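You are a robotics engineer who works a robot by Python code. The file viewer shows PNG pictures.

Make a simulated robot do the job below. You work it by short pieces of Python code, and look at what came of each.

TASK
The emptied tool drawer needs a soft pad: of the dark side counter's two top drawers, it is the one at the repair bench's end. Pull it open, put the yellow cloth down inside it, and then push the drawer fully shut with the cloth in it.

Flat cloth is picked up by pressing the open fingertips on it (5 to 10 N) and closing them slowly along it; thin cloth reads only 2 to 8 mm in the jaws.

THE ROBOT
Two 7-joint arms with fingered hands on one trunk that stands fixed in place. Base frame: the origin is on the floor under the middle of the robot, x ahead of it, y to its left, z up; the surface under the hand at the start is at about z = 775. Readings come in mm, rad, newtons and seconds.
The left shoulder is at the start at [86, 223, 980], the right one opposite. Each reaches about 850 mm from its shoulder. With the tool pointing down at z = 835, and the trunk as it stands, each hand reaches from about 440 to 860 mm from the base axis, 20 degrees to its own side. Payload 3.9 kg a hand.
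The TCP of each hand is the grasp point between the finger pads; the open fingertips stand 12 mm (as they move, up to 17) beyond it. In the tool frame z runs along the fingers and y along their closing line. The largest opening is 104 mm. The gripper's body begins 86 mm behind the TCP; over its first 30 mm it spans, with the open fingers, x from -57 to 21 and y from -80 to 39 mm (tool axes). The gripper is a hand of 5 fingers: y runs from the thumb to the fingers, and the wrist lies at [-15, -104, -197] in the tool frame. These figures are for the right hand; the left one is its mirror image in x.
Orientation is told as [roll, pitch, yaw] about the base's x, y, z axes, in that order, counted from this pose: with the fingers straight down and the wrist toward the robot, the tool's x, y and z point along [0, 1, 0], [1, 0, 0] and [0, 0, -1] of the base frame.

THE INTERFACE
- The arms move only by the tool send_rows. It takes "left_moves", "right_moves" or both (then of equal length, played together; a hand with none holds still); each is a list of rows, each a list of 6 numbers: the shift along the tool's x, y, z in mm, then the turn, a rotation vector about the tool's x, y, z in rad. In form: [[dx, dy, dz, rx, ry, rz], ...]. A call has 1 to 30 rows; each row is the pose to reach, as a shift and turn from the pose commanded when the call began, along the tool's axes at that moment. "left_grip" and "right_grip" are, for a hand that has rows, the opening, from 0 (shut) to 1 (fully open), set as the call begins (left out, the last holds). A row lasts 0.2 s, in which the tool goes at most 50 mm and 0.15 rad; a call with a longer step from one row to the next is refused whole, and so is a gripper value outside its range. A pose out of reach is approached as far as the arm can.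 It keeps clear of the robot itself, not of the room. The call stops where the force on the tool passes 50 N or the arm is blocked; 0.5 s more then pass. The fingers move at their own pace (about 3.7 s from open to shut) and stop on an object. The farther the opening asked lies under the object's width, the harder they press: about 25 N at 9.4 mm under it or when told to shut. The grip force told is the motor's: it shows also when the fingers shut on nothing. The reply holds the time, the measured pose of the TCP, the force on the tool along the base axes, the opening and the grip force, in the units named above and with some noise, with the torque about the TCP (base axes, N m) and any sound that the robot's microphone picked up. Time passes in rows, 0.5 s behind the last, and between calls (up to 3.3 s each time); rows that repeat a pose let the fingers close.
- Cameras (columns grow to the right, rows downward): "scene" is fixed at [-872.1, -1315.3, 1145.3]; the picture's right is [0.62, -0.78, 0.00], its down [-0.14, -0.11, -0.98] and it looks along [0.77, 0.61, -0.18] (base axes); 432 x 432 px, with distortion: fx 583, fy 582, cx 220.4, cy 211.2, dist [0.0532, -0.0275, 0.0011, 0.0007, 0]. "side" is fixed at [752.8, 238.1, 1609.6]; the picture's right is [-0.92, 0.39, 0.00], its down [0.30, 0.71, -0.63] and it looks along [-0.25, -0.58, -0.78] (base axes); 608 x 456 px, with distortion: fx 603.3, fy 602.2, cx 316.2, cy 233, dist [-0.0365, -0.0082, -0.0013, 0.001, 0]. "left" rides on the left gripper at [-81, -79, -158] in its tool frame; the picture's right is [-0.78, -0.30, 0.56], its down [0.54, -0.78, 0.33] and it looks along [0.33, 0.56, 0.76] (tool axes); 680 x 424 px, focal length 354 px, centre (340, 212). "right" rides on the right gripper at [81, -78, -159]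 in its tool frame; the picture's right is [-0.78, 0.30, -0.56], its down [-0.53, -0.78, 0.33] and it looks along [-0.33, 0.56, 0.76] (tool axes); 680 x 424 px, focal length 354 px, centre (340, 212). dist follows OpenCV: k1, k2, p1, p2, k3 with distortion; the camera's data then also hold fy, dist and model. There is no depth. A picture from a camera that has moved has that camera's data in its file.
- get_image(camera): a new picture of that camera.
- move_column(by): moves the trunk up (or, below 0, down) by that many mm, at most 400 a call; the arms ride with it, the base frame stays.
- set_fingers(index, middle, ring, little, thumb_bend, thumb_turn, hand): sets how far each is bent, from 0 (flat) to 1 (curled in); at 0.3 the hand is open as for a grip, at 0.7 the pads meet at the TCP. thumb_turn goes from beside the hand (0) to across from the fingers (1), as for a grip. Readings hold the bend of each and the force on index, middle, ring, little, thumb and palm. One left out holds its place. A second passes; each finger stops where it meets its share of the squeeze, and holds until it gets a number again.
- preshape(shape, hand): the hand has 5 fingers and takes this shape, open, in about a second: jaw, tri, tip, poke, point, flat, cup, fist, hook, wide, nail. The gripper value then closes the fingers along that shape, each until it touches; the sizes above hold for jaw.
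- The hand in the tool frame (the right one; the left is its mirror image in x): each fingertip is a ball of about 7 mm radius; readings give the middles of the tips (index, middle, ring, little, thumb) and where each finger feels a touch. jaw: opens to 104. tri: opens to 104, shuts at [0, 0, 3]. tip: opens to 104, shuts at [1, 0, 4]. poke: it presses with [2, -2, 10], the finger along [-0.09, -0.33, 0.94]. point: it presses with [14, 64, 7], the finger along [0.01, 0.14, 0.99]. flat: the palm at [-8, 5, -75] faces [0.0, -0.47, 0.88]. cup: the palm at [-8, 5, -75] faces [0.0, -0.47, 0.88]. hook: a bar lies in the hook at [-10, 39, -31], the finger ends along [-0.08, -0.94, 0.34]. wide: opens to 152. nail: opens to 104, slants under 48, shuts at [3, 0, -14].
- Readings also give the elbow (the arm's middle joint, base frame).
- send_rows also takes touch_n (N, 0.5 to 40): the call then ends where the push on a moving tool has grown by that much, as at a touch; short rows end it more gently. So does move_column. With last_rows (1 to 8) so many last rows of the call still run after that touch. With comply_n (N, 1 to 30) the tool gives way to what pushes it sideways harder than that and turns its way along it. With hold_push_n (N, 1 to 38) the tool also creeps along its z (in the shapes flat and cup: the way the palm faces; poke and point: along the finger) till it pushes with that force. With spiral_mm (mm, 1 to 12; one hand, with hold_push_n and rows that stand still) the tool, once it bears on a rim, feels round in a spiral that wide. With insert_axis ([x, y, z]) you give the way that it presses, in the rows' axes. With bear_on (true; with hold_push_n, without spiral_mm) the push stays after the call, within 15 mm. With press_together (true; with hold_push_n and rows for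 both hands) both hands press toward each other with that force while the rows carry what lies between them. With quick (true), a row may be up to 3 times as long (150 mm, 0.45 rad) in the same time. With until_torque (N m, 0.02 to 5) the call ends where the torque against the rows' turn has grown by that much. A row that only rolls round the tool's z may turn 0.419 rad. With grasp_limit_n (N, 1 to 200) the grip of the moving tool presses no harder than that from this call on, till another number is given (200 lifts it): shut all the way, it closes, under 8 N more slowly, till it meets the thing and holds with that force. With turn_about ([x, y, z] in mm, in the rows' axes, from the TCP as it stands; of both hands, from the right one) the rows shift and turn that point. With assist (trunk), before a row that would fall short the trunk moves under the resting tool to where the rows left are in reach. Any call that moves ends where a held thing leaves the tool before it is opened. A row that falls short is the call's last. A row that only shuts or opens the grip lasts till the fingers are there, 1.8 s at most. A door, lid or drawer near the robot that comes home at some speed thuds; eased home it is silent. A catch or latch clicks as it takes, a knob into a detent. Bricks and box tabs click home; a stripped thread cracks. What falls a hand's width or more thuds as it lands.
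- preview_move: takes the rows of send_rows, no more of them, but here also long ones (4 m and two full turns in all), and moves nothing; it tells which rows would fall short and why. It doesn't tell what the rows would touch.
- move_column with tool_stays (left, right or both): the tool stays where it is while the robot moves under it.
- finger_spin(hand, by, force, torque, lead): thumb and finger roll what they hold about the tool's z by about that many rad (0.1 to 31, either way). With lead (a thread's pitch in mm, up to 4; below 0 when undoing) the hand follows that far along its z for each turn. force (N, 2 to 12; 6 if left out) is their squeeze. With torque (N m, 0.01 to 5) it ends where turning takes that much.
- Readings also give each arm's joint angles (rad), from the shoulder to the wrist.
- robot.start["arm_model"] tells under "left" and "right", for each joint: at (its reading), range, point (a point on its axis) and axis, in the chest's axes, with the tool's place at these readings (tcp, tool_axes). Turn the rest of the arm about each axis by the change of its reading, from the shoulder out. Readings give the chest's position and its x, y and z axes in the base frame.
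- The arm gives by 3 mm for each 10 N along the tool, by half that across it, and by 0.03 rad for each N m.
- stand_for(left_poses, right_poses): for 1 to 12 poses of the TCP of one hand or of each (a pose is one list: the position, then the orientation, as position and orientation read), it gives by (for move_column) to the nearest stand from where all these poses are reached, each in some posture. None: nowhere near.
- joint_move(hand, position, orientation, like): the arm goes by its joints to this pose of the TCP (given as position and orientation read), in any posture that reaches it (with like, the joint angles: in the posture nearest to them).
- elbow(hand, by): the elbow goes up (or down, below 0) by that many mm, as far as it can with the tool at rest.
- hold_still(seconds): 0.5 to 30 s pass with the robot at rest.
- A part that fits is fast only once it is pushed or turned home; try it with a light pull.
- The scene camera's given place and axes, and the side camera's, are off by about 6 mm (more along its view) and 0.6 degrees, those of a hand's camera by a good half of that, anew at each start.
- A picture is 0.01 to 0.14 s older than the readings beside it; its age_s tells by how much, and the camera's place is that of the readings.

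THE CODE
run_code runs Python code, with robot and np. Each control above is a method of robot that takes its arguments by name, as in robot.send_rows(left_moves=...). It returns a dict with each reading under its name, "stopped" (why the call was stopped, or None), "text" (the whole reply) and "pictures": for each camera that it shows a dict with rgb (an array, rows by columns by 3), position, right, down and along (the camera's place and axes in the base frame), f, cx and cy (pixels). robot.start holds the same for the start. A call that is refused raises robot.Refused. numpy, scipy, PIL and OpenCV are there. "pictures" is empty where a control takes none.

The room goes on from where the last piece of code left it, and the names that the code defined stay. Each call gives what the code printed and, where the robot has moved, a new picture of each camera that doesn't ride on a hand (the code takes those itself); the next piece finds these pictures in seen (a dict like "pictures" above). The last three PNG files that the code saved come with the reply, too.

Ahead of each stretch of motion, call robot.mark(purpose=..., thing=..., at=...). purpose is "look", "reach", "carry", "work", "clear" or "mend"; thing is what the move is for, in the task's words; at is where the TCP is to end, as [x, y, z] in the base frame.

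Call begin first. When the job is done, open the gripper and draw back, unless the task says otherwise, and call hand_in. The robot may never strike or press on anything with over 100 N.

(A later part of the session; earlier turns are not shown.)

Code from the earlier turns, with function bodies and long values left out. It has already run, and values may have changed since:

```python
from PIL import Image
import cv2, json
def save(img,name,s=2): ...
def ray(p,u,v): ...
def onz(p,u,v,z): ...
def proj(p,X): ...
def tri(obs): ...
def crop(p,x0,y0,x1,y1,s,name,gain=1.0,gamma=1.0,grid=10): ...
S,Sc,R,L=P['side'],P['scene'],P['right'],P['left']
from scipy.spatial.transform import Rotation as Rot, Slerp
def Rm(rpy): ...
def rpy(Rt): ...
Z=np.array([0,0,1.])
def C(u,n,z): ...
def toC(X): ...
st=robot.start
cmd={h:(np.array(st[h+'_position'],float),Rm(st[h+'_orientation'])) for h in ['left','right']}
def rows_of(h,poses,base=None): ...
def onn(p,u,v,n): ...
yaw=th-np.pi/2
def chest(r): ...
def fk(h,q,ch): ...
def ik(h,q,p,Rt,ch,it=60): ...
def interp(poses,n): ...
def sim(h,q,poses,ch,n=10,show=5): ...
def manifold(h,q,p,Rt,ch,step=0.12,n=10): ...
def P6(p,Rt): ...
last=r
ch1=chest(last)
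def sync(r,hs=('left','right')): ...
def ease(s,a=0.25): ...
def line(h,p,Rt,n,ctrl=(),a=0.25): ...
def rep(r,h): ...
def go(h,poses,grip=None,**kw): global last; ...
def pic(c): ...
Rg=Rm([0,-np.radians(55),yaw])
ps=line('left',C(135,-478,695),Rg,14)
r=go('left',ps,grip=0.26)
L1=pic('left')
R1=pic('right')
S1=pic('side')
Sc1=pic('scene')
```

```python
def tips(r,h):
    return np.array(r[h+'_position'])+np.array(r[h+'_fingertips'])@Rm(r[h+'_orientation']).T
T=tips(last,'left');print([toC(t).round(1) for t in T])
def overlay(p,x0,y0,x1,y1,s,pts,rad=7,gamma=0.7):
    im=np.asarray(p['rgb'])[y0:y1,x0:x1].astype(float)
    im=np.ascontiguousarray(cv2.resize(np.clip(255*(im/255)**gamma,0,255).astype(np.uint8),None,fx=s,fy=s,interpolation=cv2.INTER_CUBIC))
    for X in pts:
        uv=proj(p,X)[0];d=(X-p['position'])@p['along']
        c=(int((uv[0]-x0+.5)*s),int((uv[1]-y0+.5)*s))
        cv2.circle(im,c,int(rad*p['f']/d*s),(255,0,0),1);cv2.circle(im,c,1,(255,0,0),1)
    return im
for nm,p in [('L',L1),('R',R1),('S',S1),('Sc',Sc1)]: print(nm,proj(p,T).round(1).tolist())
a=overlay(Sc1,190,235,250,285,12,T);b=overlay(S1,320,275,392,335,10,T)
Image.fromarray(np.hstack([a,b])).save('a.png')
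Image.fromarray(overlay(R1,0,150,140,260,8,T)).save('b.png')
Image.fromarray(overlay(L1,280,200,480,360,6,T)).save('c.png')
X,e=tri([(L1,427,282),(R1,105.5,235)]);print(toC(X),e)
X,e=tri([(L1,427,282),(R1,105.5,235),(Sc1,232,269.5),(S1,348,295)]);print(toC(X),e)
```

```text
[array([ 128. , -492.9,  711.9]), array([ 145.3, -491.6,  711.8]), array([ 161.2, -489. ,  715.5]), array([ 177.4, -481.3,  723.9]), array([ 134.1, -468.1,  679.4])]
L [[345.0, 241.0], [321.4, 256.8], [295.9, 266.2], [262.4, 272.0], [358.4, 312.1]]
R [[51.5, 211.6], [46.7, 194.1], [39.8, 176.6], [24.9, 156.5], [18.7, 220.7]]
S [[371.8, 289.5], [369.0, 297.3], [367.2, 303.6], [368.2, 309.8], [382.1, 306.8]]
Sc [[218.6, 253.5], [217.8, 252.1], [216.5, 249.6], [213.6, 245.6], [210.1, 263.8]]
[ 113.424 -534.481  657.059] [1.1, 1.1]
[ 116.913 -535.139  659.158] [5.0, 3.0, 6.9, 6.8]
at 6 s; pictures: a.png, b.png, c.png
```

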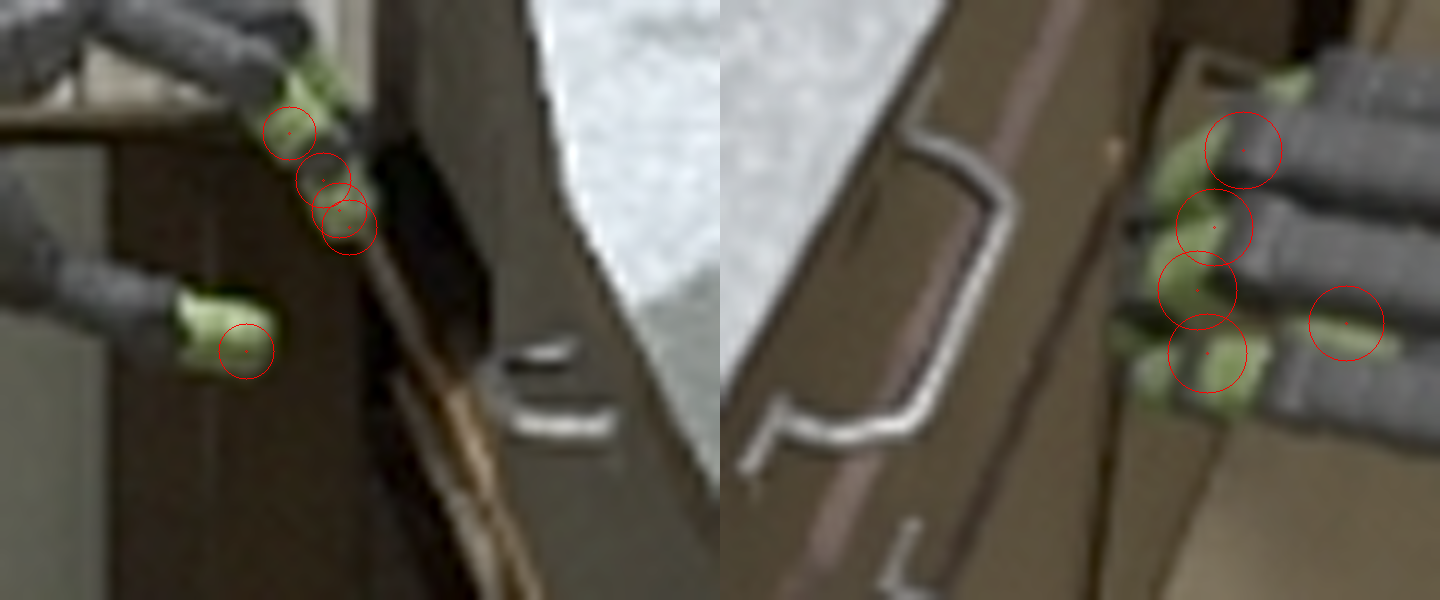

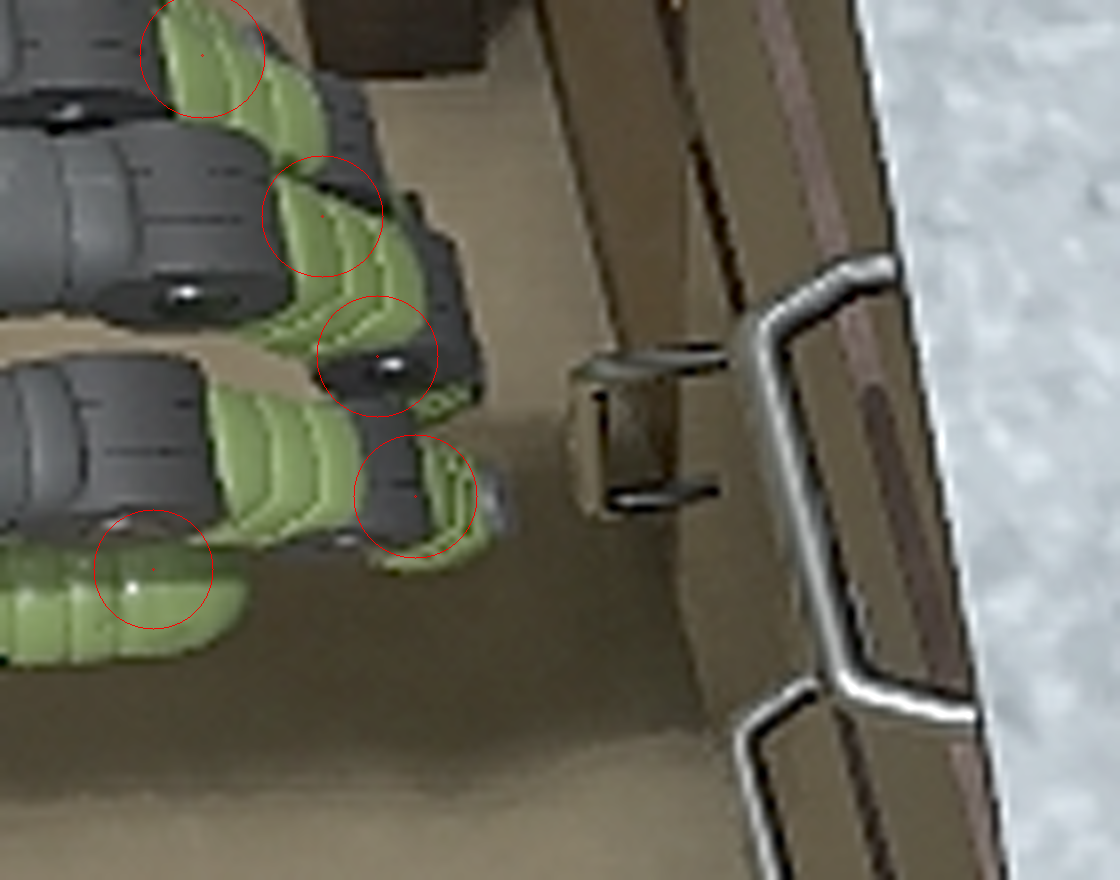

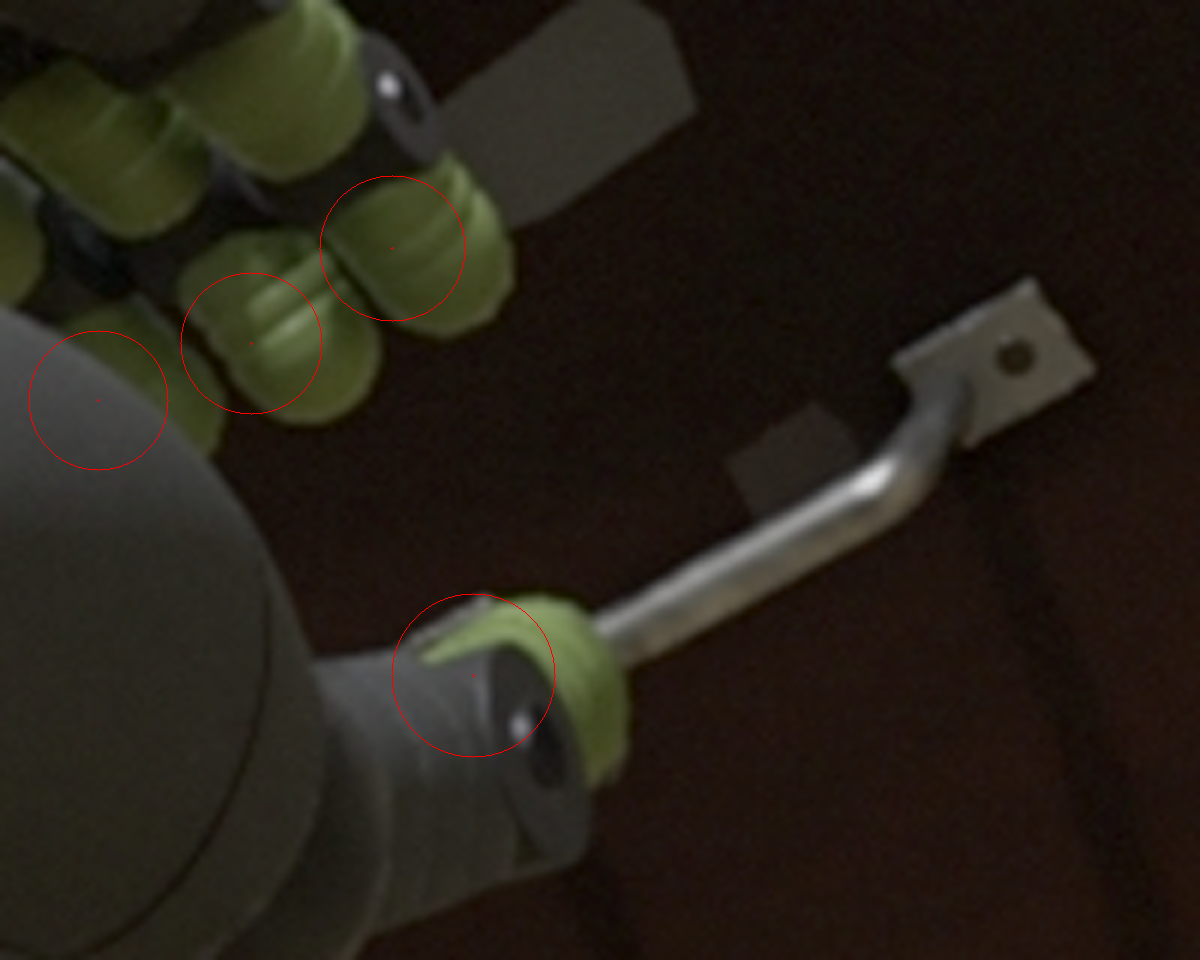

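```python
def corr(p,du,dv,depth,w=0.7):
    q=dict(p)
    q['position']=p['position']-w*(du*p['right']+dv*p['down'])*depth/p['f']
    q['cx']=p['cx']+(1-w)*du;q['cy']=p['cy']+(1-w)*dv
    return q
cL=lambda p:corr(p,9.5,2.3,185,0.8);cR=lambda p:corr(p,3.5,3,330,0.6);cSc=lambda p:corr(p,-0.2,-1.3,1700,0.4);cS=lambda p:corr(p,-5,1,1080,0.4)
l1,r1,sc1,s1=cL(L1),cR(R1),cSc(Sc1),cS(S1)
X,e=tri([(l1,427,281),(r1,105.5,235)]);print('corner -u',toC(X),e)
X,e=tri([(l1,427,281),(r1,105.5,235),(sc1,232,269.5),(s1,348,295)]);print(toC(X),e)
z=X[2]
print('corner +u',toC(onz(r1,94,190.5,z)),'legs',toC(onz(r1,111,183,z)),toC(onz(r1,121,239,z)))
X,e=tri([(l1,439,264),(sc1,240.8,269.7),(s1,337.5,287.5)]);print('foot',toC(X),e)
print('side: feet',toC(onz(s1,325,316.5,z)),toC(onz(s1,337.5,287.5,z)),'bar',toC(onz(s1,338.5,316.5,z)),toC(onz(s1,348,295,z)))
nf=-565
print('front corners',toC(onn(l1,614,7,nf)),toC(onn(l1,516,72,nf)),toC(onn(l1,345,196,nf)),toC(onn(l1,679,276,nf)),toC(onn(l1,362,423,nf)),toC(onn(l1,217,388,nf)))
print('plate',toC(onn(l1,449,259.5,nf)),'bar',toC(onn(l1,427,281,-534)),toC(onn(l1,382,306.5,-534)))
```

```text
corner -u [ 115.804 -531.662  662.028] [0.8, 0.8]
[ 116.759 -531.744  661.109] [1.8, 0.2, 0.8, 2.0]
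corner +u [ 169.016 -529.17   661.109] legs [ 176.476 -546.218  661.109] [ 109.906 -544.802  661.109]
foot [ 108.945 -556.59   661.264] [2.0, 1.7, 2.5]
side: feet [ 179.476 -550.907  661.109] [ 111.344 -555.017  661.109] bar [ 169.303 -528.479  661.109] [ 118.808 -530.507  661.109]
front corners [ -62.622 -565.     740.008] [  -2.846 -565.     742.239] [ 139.155 -565.     740.698] [ -12.015 -565.     579.1  ] [ 242.093 -565.     572.268] [ 357.768 -565.     659.933]
plate [ 100.587 -565.     658.424] bar [ 115.562 -534.     661.188] [ 152.692 -534.     660.77 ]
at 6 s; pictures: none, as the robot has not moved
```

```python
def ang(a,b): d=b-a; return np.degrees(np.arctan2(d[1],d[0]))
for z in [550]:
    a,b=onz(s1,360,262,z),onz(s1,297,402,z);print(ang(a,b),toC(a),toC(b))
    a,b=onz(s1,430.5,144.5,z),onz(s1,384,253,z);print(ang(a,b),toC(a),toC(b))
    a,b=onz(r1,126,268,z),onz(r1,89,123,z);print(ang(a,b),toC(a),toC(b))
    l0=cL(L)
    a,b=onz(l0,679,196,z+15),onz(l0,558,182.5,z+15);print(ang(a,b),toC(a),toC(b))
a,b=onz(s1,396,256,30),onz(s1,329.5,416,30);print(ang(a,b),toC(a),toC(b))
# other top drawer's handle in scene cam, same height
print(toC(onz(sc1,254.5,324.5,661.3)),toC(onz(sc1,258.5,333.5,661.3)),toC(onz(sc1,270,334.7,661.3)),toC(onz(sc1,263,323,661.3)))
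for uv in [(285,385),(320,315),(367,230),(453,62)]: print(toC(onz(s1,*uv,775)))
```

```text
44.82316388230988 [ -41.018 -562.513  550.   ] [ 307.154 -549.606  550.   ]
44.55704777541022 [-466.35  -535.707  550.   ] [ -85.87  -523.371  550.   ]
44.995731246292365 [  98.974 -556.516  550.   ] [ 318.959 -547.696  550.   ]
44.49751892468067 [ 202.712 -561.066  565.   ] [ 327.723 -557.143  565.   ]
44.484748739855675 [-482.208 -576.872   30.   ] [ 108.093 -558.479   30.   ]
[-316.761 -541.437  661.3  ] [-368.048 -543.177  661.3  ] [-376.172 -566.511  661.3  ] [-309.217 -561.484  661.3  ]
[ 376.472 -531.17   775.   ]
[ 244.23  -533.146  775.   ]
[  47.41  -528.572  775.   ]
[-509.949 -529.551  775.   ]
at 6 s; pictures: none, as the robot has not moved
```

```python
bar=C(143,-530.5,661.5)
th=np.radians(44.6)
U=np.array([np.cos(th),np.sin(th),0]);N=np.array([-np.sin(th),np.cos(th),0]);yaw=th-np.pi/2
Rg=Rm([0,-np.radians(55),yaw])
pg=bar-10*U+3*Rg[:,2]
print('bar',toC(bar),'grasp',toC(pg))
err=np.array(last['left_position'])-cmd['left'][0];print(err)
r=go('left',line('left',pg-0.7*err,Rg,8,a=0.1),grip=0.19,touch_n=6)
L2=pic('left');R2=pic('right');Sc2=pic('scene')
crop(L2,240,150,520,360,4,'a.png',gamma=0.7,grid=20)
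crop(R2,0,120,170,290,5,'b.png',gamma=0.7,grid=10)
crop(Sc2,190,230,270,300,10,'c.png',gamma=0.7,grid=10)
```

```text
bar [ 125.333 -534.95   661.5  ] grasp [ 115.333 -537.407  659.779]
[-1.274 -0.162  2.4  ]
t 9.0 stopped None
left unz [ 116.3 -537.9  660.4] rpy [  0.1 -55.2 -45.6] F unz [-0.4  0.1 -0.3] T [-0.02, -0.02, 0.0]
 gap 20.1 gf 0.0 ff [0.1, 0.0, 0.0, 0.0, 0.0, 0.1] bend [0.63, 0.62, 0.62, 0.62, 0.63, 1.0]
 tips [[-5.8, 17.1, 3.8], [9.9, 17.6, 4.0], [26.5, 17.4, 0.4], [43.0, 19.2, -11.9], [1.0, -18.8, 3.9]]
 elbow [265. -82. 830.] q [0.833, -0.23, -1.744, 0.888, -1.375, -0.737, 2.313] chest [11.2, -3.0, 1079.1]
 * left joints allow a turn about the tool's z of: [1.571, -0.175]
at 9 s; pictures: scene, side, a.png, b.png, c.png
```

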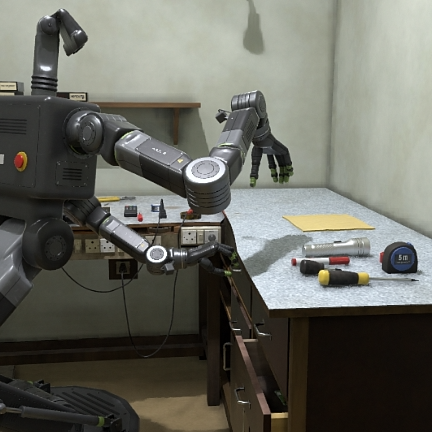

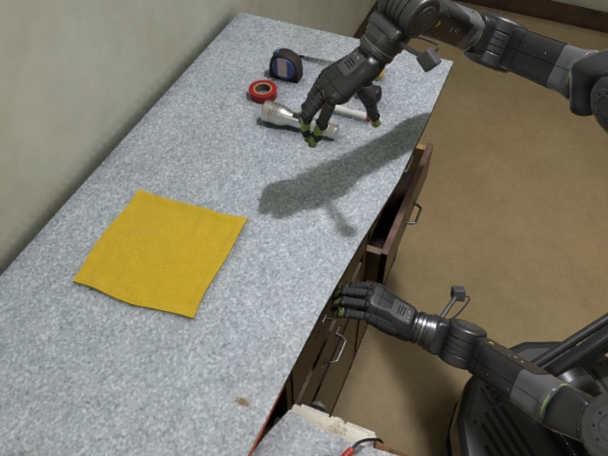

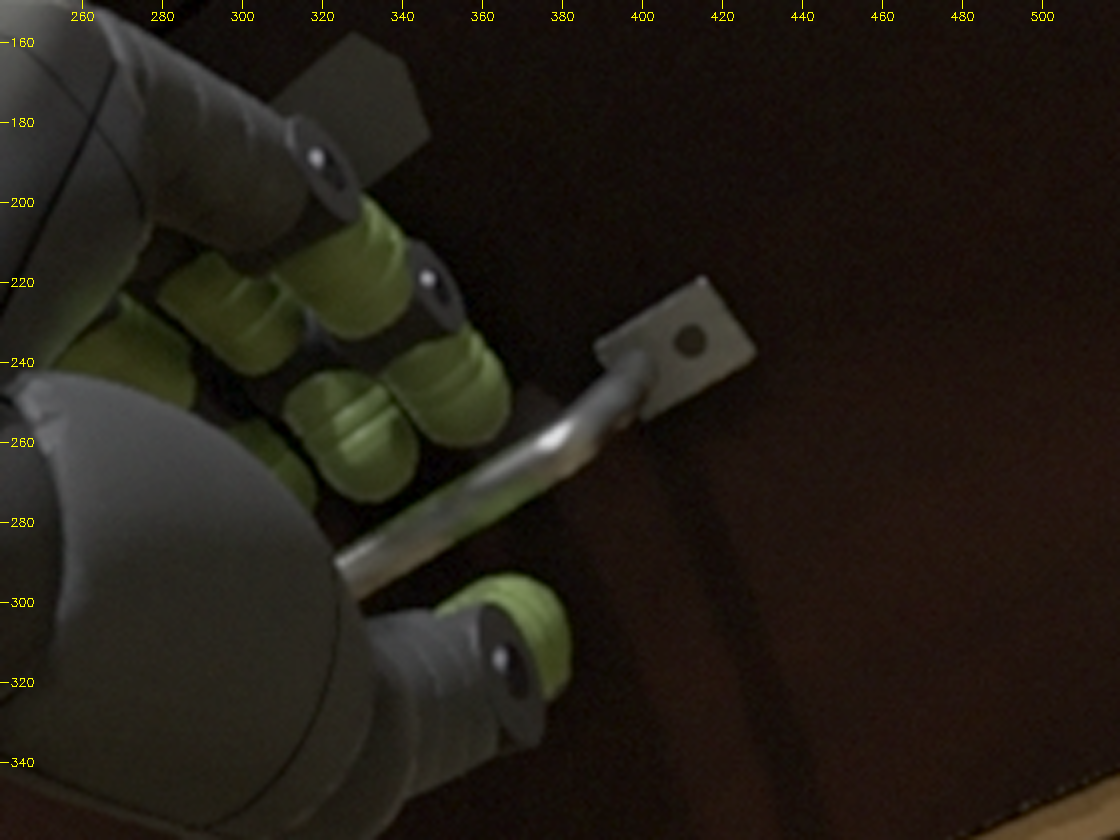

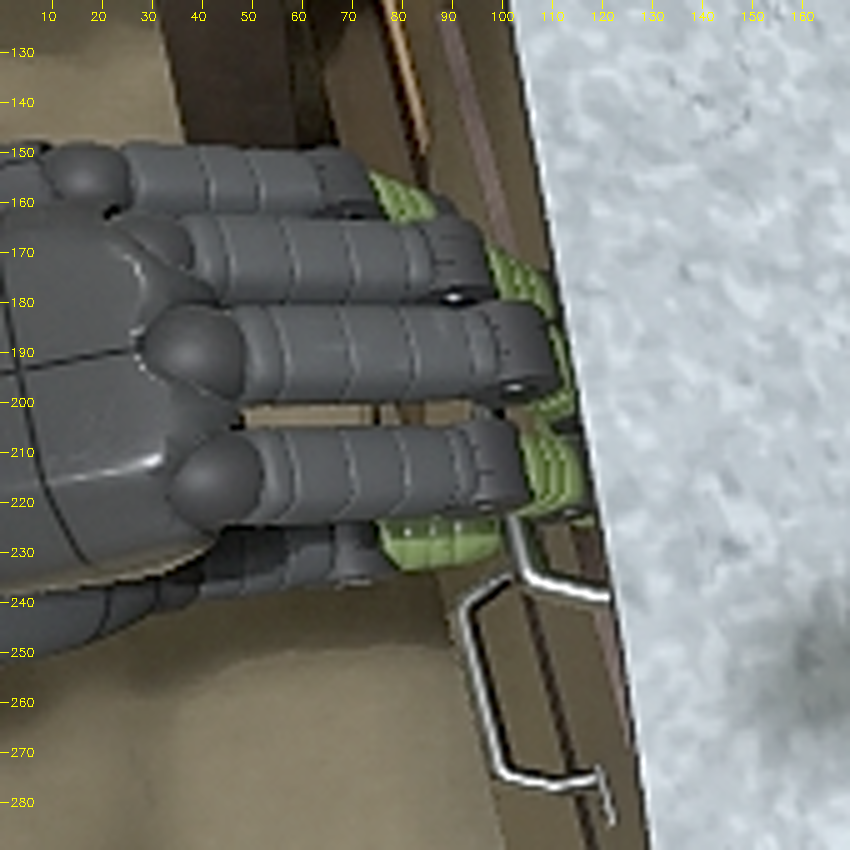

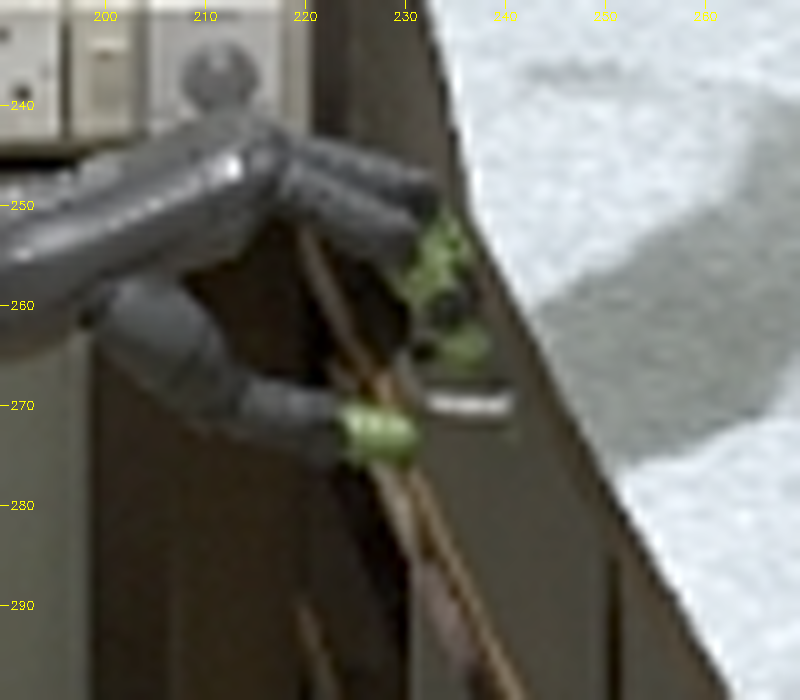

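```python
r=go('left',[cmd['left']],grip=0.0)
print([l for l in r['text'].split('\n') if 'touch' in l])
for uv in [(218,222),(180,222.5),(150,223.5),(120,225),(100,226),(72,227)]: print(uv,toC(onz(sc1,*uv,735)).round(),toC(onz(sc1,*uv,750)).round())
for uv in [(461.5,138),(425,235),(400,330),(382,415)]: print(uv,toC(onz(l0,*uv,735)).round(),toC(onz(l0,*uv,750)).round())
L3=pic('left');crop(L3,240,150,520,360,4,'a.png',gamma=0.7,grid=20)
sim('left',last['left_joint angles'],[cmd['left']]+[(cmd['left'][0]+d*N,Rg) for d in (70,140,210,280)],chest(last),show=10)
```

```text
t 10.7 stopped None
left unz [ 115.1 -538.8  656.2] rpy [  0.3 -54.8 -46. ] F unz [-0.8 -4.8 -2.8] T [0.02, -0.06, -0.05]
 gap 0.0 gf 24.9 ff [10.2, 4.0, 4.2, 0.0, 21.7, 0.0] bend [0.71, 0.71, 0.7, 0.71, 0.72, 1.0]
 tips [[-9.0, 4.5, 2.5], [10.8, 2.6, 3.6], [27.3, 7.9, 0.0], [41.7, 4.5, -11.3], [-0.6, -3.7, 2.5]]
 elbow [264. -85. 829.] q [0.831, -0.236, -1.751, 0.871, -1.381, -0.735, 2.327] chest [11.5, -5.0, 1077.7]
 * left_mean force: [0.65, -1.49, 0.08]
 * left_touch: [[-8.9, 3.5, -2.1], [10.4, 3.6, -2.1], [29.7, 3.4, -3.2], -, [-1.0, -0.4, -3.8]]
 * right_mean force: [-0.23, 0.19, -0.12]
 * left joints allow a turn about the tool's z of: [1.571, -0.175]
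['left_touch: [[-8.9, 3.5, -2.1], [10.4, 3.6, -2.1], [29.7, 3.4, -3.2], -, [-1.0, -0.4, -3.8]]']
(218, 222) [ 441. -530.  735.] [ 368. -522.  750.]
(180, 222.5) [ 446. -398.  735.] [ 373. -395.  750.]
(150, 223.5) [ 441. -294.  735.] [ 368. -295.  750.]
(120, 225) [ 426. -193.  735.] [ 354. -198.  750.]
(100, 226) [ 417. -127.  735.] [ 345. -134.  750.]
(72, 227) [411. -36. 735.] [340. -46. 750.]
(461.5, 138) [ 387. -540.  735.] [ 380. -532.  750.]
(425, 235) [ 393. -418.  735.] [ 385. -415.  750.]
(400, 330) [ 386. -312.  735.] [ 379. -314.  750.]
(382, 415) [ 375. -228.  735.] [ 369. -233.  750.]
tcp [ 116. -468.  658.] elb [306. -30. 807.] wr [ 131. -246.  686.] q [ 0.77 -0.02 -1.75  1.23 -1.32 -0.81  2.12] e0.0001
tcp [ 116. -398.  658.] elb [333.  21. 796.] wr [ 131. -176.  686.] q [ 0.71  0.15 -1.78  1.48 -1.33 -0.89  2.01] e0.0001
tcp [ 116. -328.  658.] elb [352.  71. 793.] wr [ 131. -106.  686.] q [ 0.65  0.3  -1.84  1.67 -1.39 -0.97  1.96] e0.0001
tcp [ 116. -258.  658.] elb [366. 119. 797.] wr [131. -36. 686.] q [ 0.59  0.44 -1.92  1.8  -1.49 -1.05  1.95] e0.0001
at 11 s; pictures: scene, side, a.png
```

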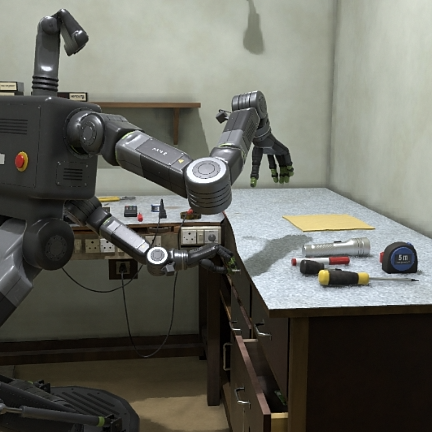

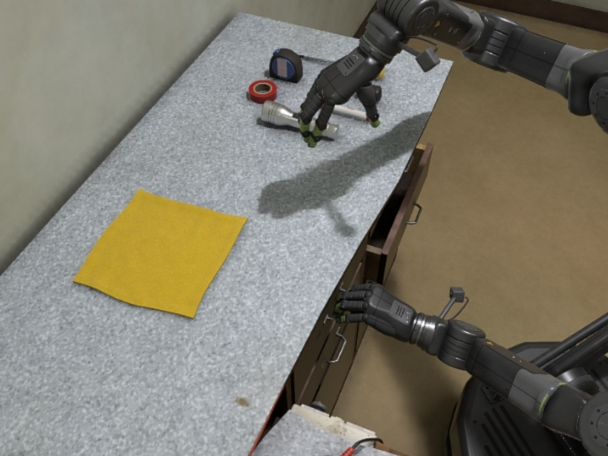

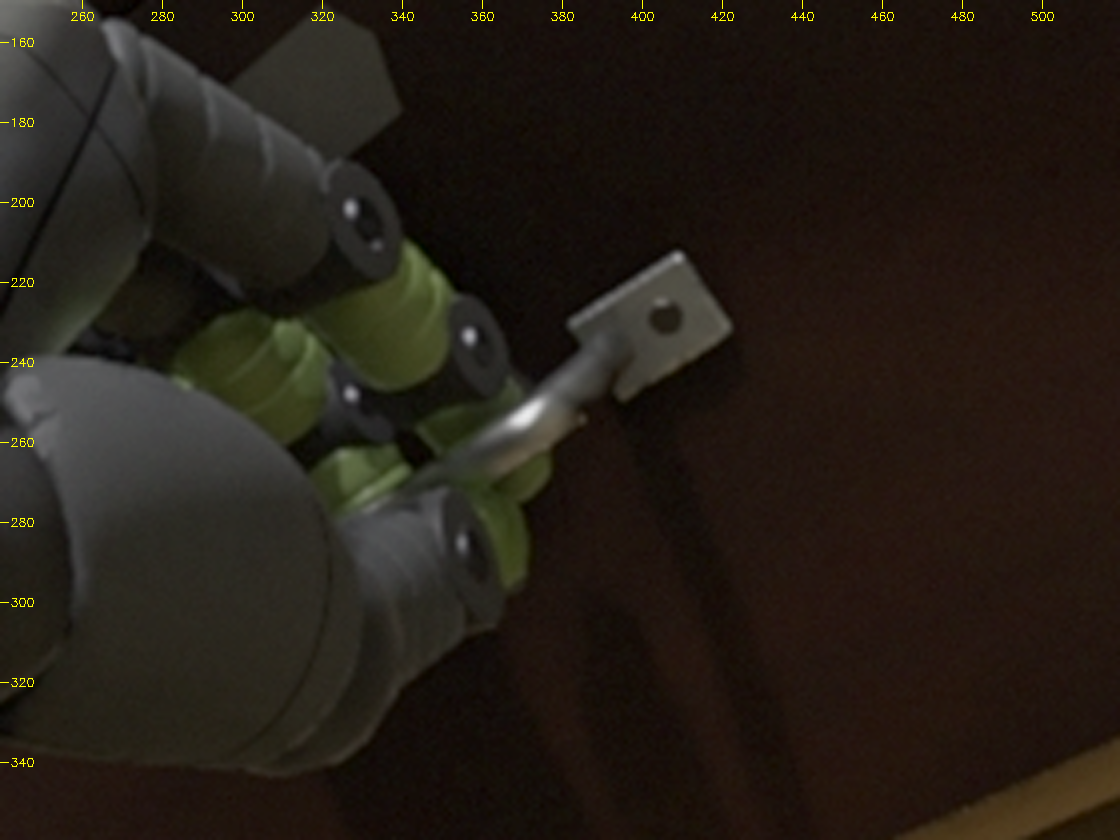

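```python
print(proj(sc1,last['right_elbow']),proj(sc1,last['left_elbow']))
ch=chest(last)
manifold('left',last['left_joint angles'],cmd['left'][0],Rg,ch,0.15,8)
def elbow_to(h,q,p,Rt,ch,zt):
    q,_=ik(h,q,p,Rt,ch)
    for k in range(200):
        p1,R1,pts,axs=fk(h,q,ch)
        if abs(pts[3][2]-zt)<2:break
        J=np.vstack([np.cross(axs,(p1-pts)/1000).T,0.3*axs.T]);v=np.linalg.svd(J)[2][-1]
        dz=fk(h,q+1e-3*v,ch)[2][3][2]-pts[3][2]
        q,_=ik(h,q+0.02*v*np.sign(dz*(zt-pts[3][2])),p,Rt,ch)
    return q
for zt in (870,890,905):
    q=elbow_to('left',last['left_joint angles'],cmd['left'][0],Rg,ch,zt);print(zt,q.round(2))
    sim('left',q,[cmd['left']]+[(cmd['left'][0]+d*N,Rg) for d in (70,140,210,280)],ch,show=10)
```

```text
[[205.798 182.817]] [[ 80.364 206.638]]
[ 264. -146.  898.] [ 1.13 -0.4  -2.41  0.87 -0.77 -1.05  2.54]
[ 268. -138.  888.] [ 1.1  -0.36 -2.32  0.87 -0.85 -1.01  2.5 ]
[ 271. -129.  878.] [ 1.06 -0.33 -2.23  0.87 -0.94 -0.97  2.46]
[ 273. -120.  868.] [ 1.01 -0.3  -2.13  0.87 -1.02 -0.93  2.43]
[ 273. -111.  858.] [ 0.97 -0.28 -2.03  0.87 -1.11 -0.88  2.39]
[ 271. -102.  848.] [ 0.92 -0.26 -1.94  0.87 -1.2  -0.83  2.37]
[268. -93. 838.] [ 0.88 -0.25 -1.84  0.87 -1.29 -0.79  2.34]
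[264. -85. 829.] [ 0.83 -0.24 -1.75  0.87 -1.38 -0.74  2.33]
[258. -77. 821.] [ 0.78 -0.23 -1.65  0.87 -1.47 -0.69  2.31]
[251. -69. 813.] [ 0.74 -0.23 -1.56  0.87 -1.57 -0.64  2.31]
[243. -62. 807.] [ 0.69 -0.23 -1.47  0.87 -1.67 -0.59  2.31]
[234. -56. 801.] [ 0.65 -0.24 -1.39  0.87 -1.78 -0.55  2.33]
[225. -50. 796.] [ 0.61 -0.25 -1.31  0.87 -1.88 -0.5   2.35]
[216. -46. 792.] [ 0.57 -0.26 -1.23  0.87 -2.   -0.46  2.38]
[208. -42. 790.] [ 0.54 -0.27 -1.16  0.87 -2.11 -0.43  2.42]
[199. -39. 787.] [ 0.51 -0.28 -1.1   0.87 -2.23 -0.4   2.47]
870 [ 1.02 -0.31 -2.14  0.87 -1.01 -0.93  2.43]
tcp [ 116. -468.  658.] elb [323. -92. 862.] wr [ 131. -246.  686.] q [ 1.03 -0.13 -2.16  1.23 -0.99 -1.09  2.27] e0.0001
tcp [ 116. -398.  658.] elb [354. -60. 855.] wr [ 131. -176.  686.] q [ 1.02  0.   -2.21  1.48 -1.03 -1.23  2.17] e0.0001
tcp [ 116. -328.  658.] elb [375. -27. 847.] wr [ 131. -106.  686.] q [ 0.99  0.12 -2.28  1.67 -1.11 -1.35  2.1 ] e0.0001
tcp [ 116. -258.  658.] elb [389.   8. 839.] wr [131. -36. 686.] q [ 0.94  0.22 -2.38  1.8  -1.21 -1.47  2.05] e0.0001
890 [ 1.1  -0.36 -2.32  0.87 -0.85 -1.01  2.5 ]
tcp [ 116. -468.  658.] elb [ 316. -119.  889.] wr [ 131. -246.  686.] q [ 1.13 -0.21 -2.34  1.23 -0.84 -1.2   2.36] e0.0001
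tcp [ 116. -398.  658.] elb [346. -96. 884.] wr [ 131. -176.  686.] q [ 1.13 -0.1  -2.39  1.48 -0.88 -1.37  2.27] e0.0001
tcp [ 116. -328.  658.] elb [365. -71. 875.] wr [ 131. -106.  686.] q [ 1.11 -0.01 -2.46  1.67 -0.96 -1.51  2.2 ] e0.0001
tcp [ 116. -258.  658.] elb [378. -42. 861.] wr [131. -36. 686.] q [ 1.05  0.08 -2.55  1.8  -1.08 -1.64  2.13] e0.0001
905 [ 1.15 -0.42 -2.46  0.87 -0.72 -1.07  2.56]
tcp [ 116. -468.  658.] elb [ 305. -138.  909.] wr [ 131. -246.  686.] q [ 1.21 -0.29 -2.47  1.23 -0.72 -1.28  2.44] e0.0001
tcp [ 116. -398.  658.] elb [ 332. -122.  906.] wr [ 131. -176.  686.] q [ 1.21 -0.19 -2.52  1.48 -0.76 -1.46  2.36] e0.0001
tcp [ 116. -328.  658.] elb [355. -94. 890.] wr [ 131. -106.  686.] q [ 1.16 -0.08 -2.55  1.67 -0.88 -1.6   2.26] e0.0001
tcp [ 116. -258.  658.] elb [378. -43. 861.] wr [131. -36. 686.] q [ 1.06  0.08 -2.55  1.8  -1.07 -1.65  2.13] e0.0001
at 11 s; pictures: none, as the robot has not moved
```

```python
p_shut=np.array(last['left_position'],float)
robot.mark(purpose='work',thing='top drawer at the repair bench end (pull it open)',at=[float(x) for x in p_shut+270*N])
r=robot.elbow(hand='left',by=55);last=r;rep(r,'left')
if r['left_elbow'][2]>865 and not r['stopped'] and r['left_finger forces'][4]>5:
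    sync(r,['left'])
    Rh=cmd['left'][1]
    r=go('left',line('left',cmd['left'][0]+180*N,Rh,14,a=0.3))
R3=pic('right');crop(R3,0,0,680,424,2,'a.png',gamma=0.7,grid=40)
```

```text
t 11.9 stopped None
left unz [ 115.9 -540.   655.6] rpy [  0.1 -54.8 -45.7] F unz [-2.1 -5.2 -4.7] T [0.04, -0.03, -0.06]
 gap 0.0 gf 25.5 ff [10.9, 3.2, 3.2, 0.0, 21.2, 0.0] bend [0.71, 0.71, 0.7, 0.71, 0.72, 1.0]
 tips [[-5.8, 4.9, 2.9], [10.8, 2.6, 3.6], [27.3, 7.9, 0.0], [41.7, 4.5, -11.3], [-0.4, -3.2, 1.6]]
 elbow [ 274. -128.  878.] q [1.061, -0.339, -2.246, 0.869, -0.925, -0.977, 2.471] chest [11.8, -5.3, 1077.6]
 * left_touch: [[-5.4, 4.0, -2.9], [10.0, 3.2, -1.6], [27.7, 3.7, -4.7], -, [-0.3, -1.1, -4.3]]
t 14.9 stopped None
left unz [ 115.  -359.2  654.5] rpy [  0.3 -54.8 -46. ] F unz [-4.1 -4.2 -3.6] T [0.04, -0.04, -0.07]
 gap 0.0 gf 24.8 ff [10.8, 3.9, 5.7, 0.1, 21.1, 0.0] bend [0.71, 0.72, 0.71, 0.71, 0.72, 1.0]
 tips [[-5.8, 4.9, 2.9], [10.0, 1.9, 2.0], [27.4, 6.0, -1.7], [41.7, 4.5, -11.3], [-0.2, -2.9, 1.7]]
 elbow [363.   6. 822.] q [0.848, 0.164, -2.047, 1.583, -1.22, -1.122, 2.049] chest [10.6, -3.9, 1078.2]
 * left_touch: [[-5.6, 3.7, -3.5], [8.3, 2.6, -2.5], [31.6, 5.4, -4.1], -, [-0.6, 0.1, -4.2]]
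 * left joints allow a turn about the tool's z of: [2.443, -1.745]
 * the left forearm leant on something, up to 8 N
at 15 s; pictures: scene, side, a.png
```

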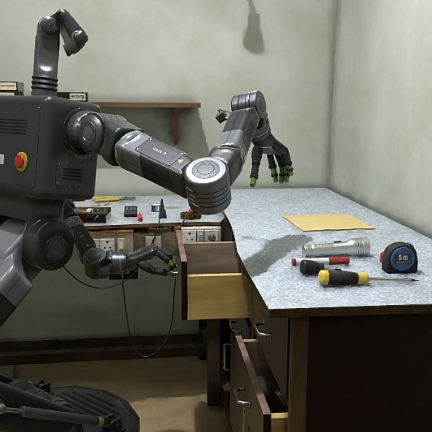

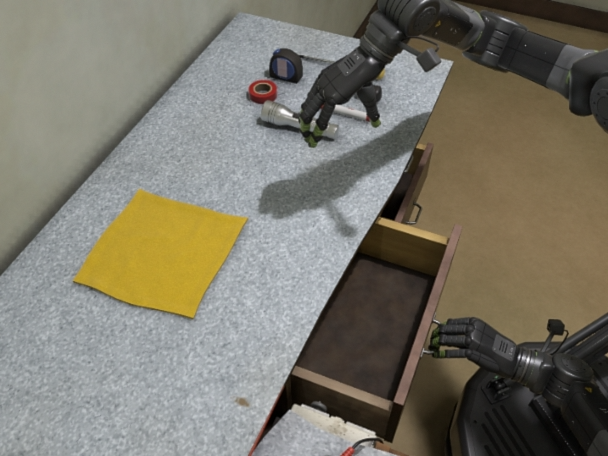

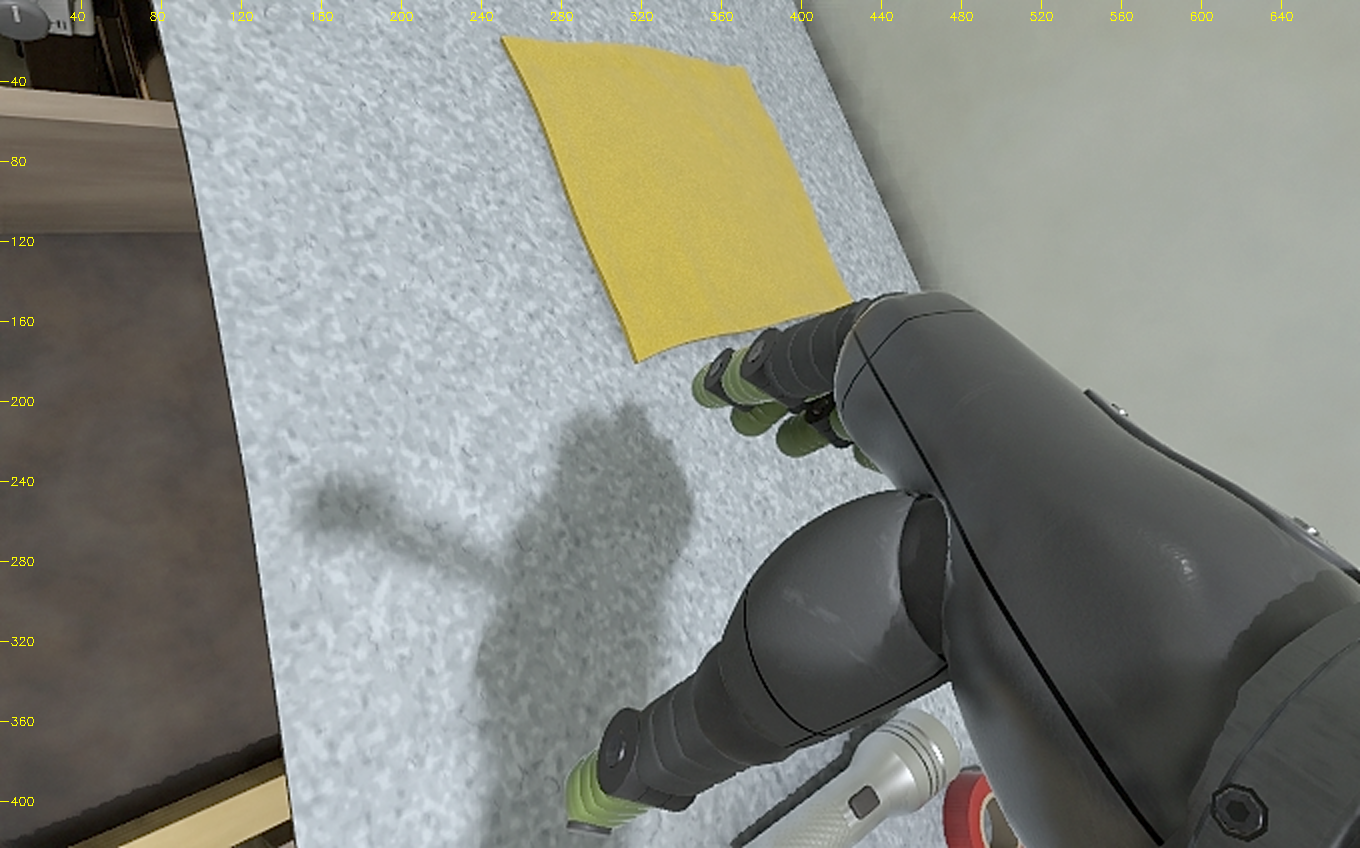

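```python
Sc3=pic('scene')
def cr(p,x0,y0,x1,y1,s,g=0.7):
    im=np.asarray(p['rgb'])[y0:y1,x0:x1].astype(float)
    return cv2.resize(np.clip(255*(im/255)**g,0,255).astype(np.uint8),None,fx=s,fy=s,interpolation=cv2.INTER_CUBIC)
Image.fromarray(np.vstack([cr(Sc2,50,185,230,265,7),cr(Sc3,50,185,230,265,7)])).save('a.png')
ch=chest(last)
def low(q,ch):
    _,_,pts,axs=fk('left',q,ch);a=axs[3]
    c=pts[3];e=c-np.sign(a[2])*a*47;d=-(Z-a*a[2]);d/=np.linalg.norm(d)
    return toC(c).round(),toC(a).round(2),toC(e+47*d).round(),toC(pts[4]).round()
print(low(last['left_joint angles'],ch))
p0,Rh=cmd['left']
q=elbow_to('left',last['left_joint angles'],p0,Rh,ch,893);print(q.round(2),low(q,ch))
for t in (35,45,55):
    Rt=Rm([0,-np.radians(90-t),yaw])
    q2=sim('left',q,[cmd['left'],(p0+80*N,Rt)],ch,show=5);print(t,low(q2,ch))
```

```text
(array([362.,   5., 820.]), array([-0.2 ,  0.83, -0.52]), array([358.,  20., 756.]), array([295., -45., 767.]))
[ 1.16 -0.1  -2.5   1.58 -0.86 -1.5   2.28] (array([349., -98., 891.]), array([ 0.39,  0.74, -0.55]), array([355., -86., 826.]), array([ 287., -120.,  818.]))
tcp [ 116. -320.  656.] elb [358. -85. 884.] wr [131. -99. 684.] q [ 1.14 -0.06 -2.55  1.67 -0.91 -1.59  2.24] e0.0001
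tcp [ 116. -280.  656.] elb [371. -57. 868.] wr [131. -59. 683.] q [ 1.08  0.03 -2.55  1.75 -1.02 -1.62  2.17] e0.0001
35 (array([371., -57., 868.]), array([ 0.33,  0.83, -0.44]), array([379., -37., 805.]), array([300., -65., 799.]))
tcp [ 116. -320.  656.] elb [365. -89. 895.] wr [ 131. -102.  703.] q [ 1.18 -0.05 -2.52  1.74 -0.82 -1.54  2.21] e0.0001
tcp [ 116. -280.  656.] elb [378. -79. 897.] wr [131. -67. 721.] q [ 1.19 -0.   -2.55  1.88 -0.79 -1.58  2.14] e0.0001
45 (array([378., -79., 897.]), array([ 0.39,  0.78, -0.49]), array([386., -63., 833.]), array([304., -84., 831.]))
tcp [ 116. -320.  656.] elb [371. -93. 906.] wr [ 131. -107.  722.] q [ 1.22 -0.04 -2.49  1.79 -0.72 -1.49  2.17] e0.0000
tcp [ 116. -280.  656.] elb [387. -88. 919.] wr [131. -81. 757.] q [ 1.26  0.   -2.48  1.97 -0.57 -1.48  2.08] e0.0000
55 (array([387., -88., 919.]), array([ 0.37,  0.75, -0.55]), array([393., -76., 854.]), array([310., -95., 858.]))
at 15 s; pictures: a.png
```

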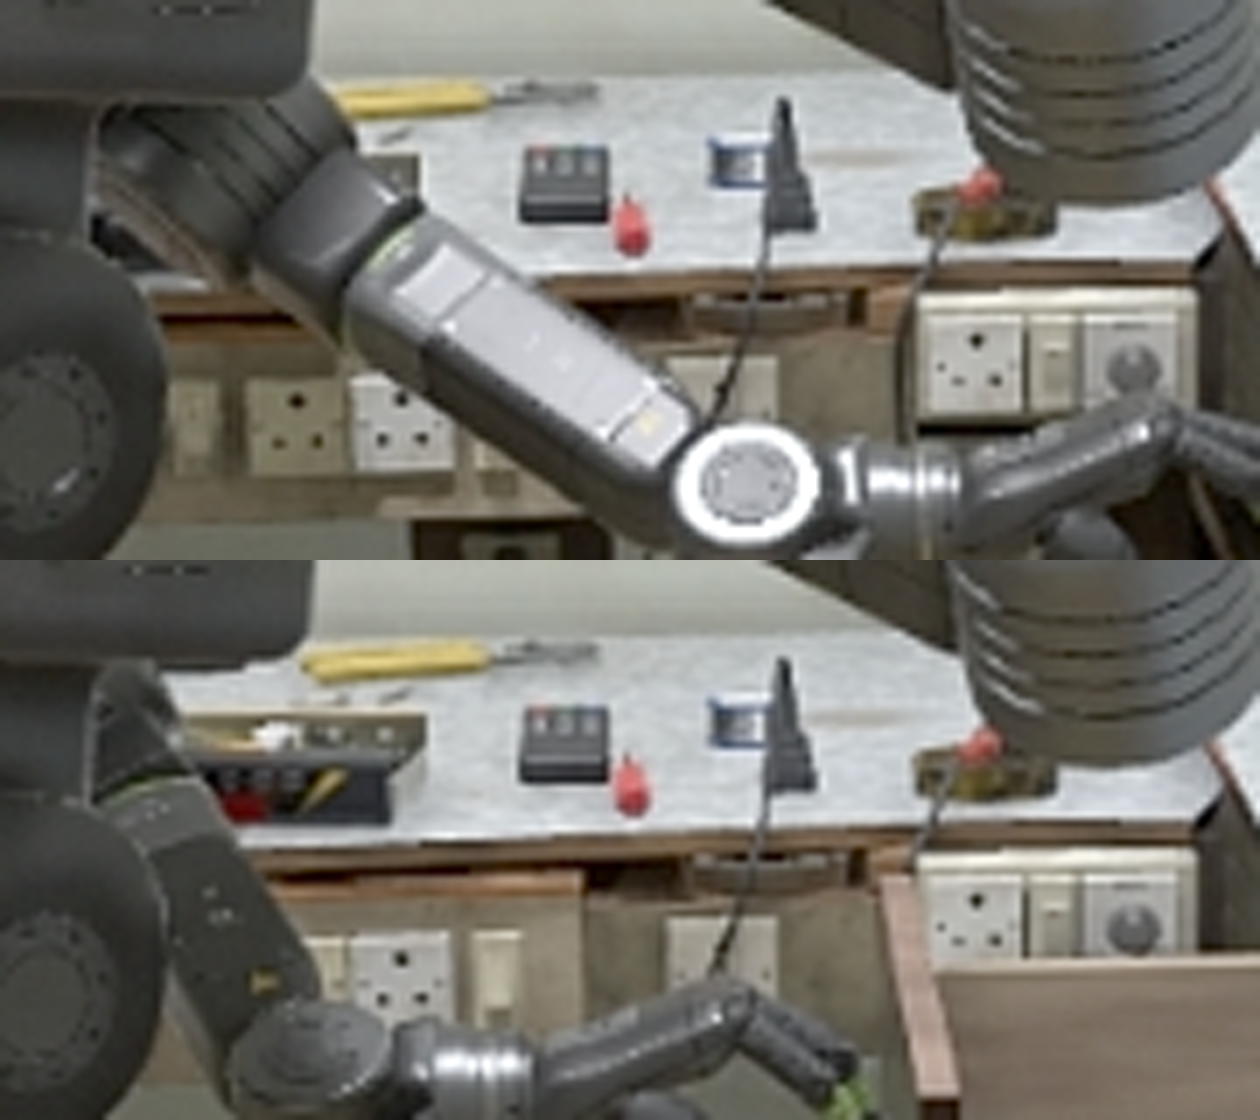

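```python
robot.mark(purpose='mend',thing='left elbow, clear of the repair bench',at=[float(x) for x in last['left_position']])
r=robot.elbow(hand='left',by=75);last=r;rep(r,'left')
Sc4=pic('scene')
Image.fromarray(np.vstack([cr(Sc,50,185,230,265,7),cr(Sc4,50,185,230,265,7)])).save('a.png')
S4=pic('side');crop(S4,260,190,520,456,4,'b.png',gamma=0.7,grid=20)
crop(Sc4,160,200,290,340,7,'c.png',gamma=0.7,grid=10)
```

```text
t 16.3 stopped None
left unz [ 115.3 -356.6  654.7] rpy [  0.2 -54.9 -45.9] F unz [-5.7 -3.2 -4.7] T [0.03, -0.05, -0.09]
 gap 0.0 gf 24.7 ff [10.8, 3.6, 3.4, 0.0, 23.0, 0.0] bend [0.71, 0.72, 0.71, 0.71, 0.72, 1.0]
 tips [[-6.3, 3.8, 2.0], [10.8, 1.5, 1.3], [27.4, 6.0, -1.7], [41.7, 4.5, -11.3], [-0.2, -2.9, 1.7]]
 elbow [ 344. -105.  893.] q [1.178, -0.126, -2.532, 1.588, -0.838, -1.536, 2.297] chest [11.0, -3.4, 1077.2]
 * left_touch: [[-5.4, 4.1, -3.2], [8.4, 1.8, -2.1], [30.0, 4.2, -3.8], -, [-1.3, -0.7, -4.8]]
 * the left forearm leant on something, up to 6 N
at 16 s; pictures: scene, side, a.png, b.png, c.png
```

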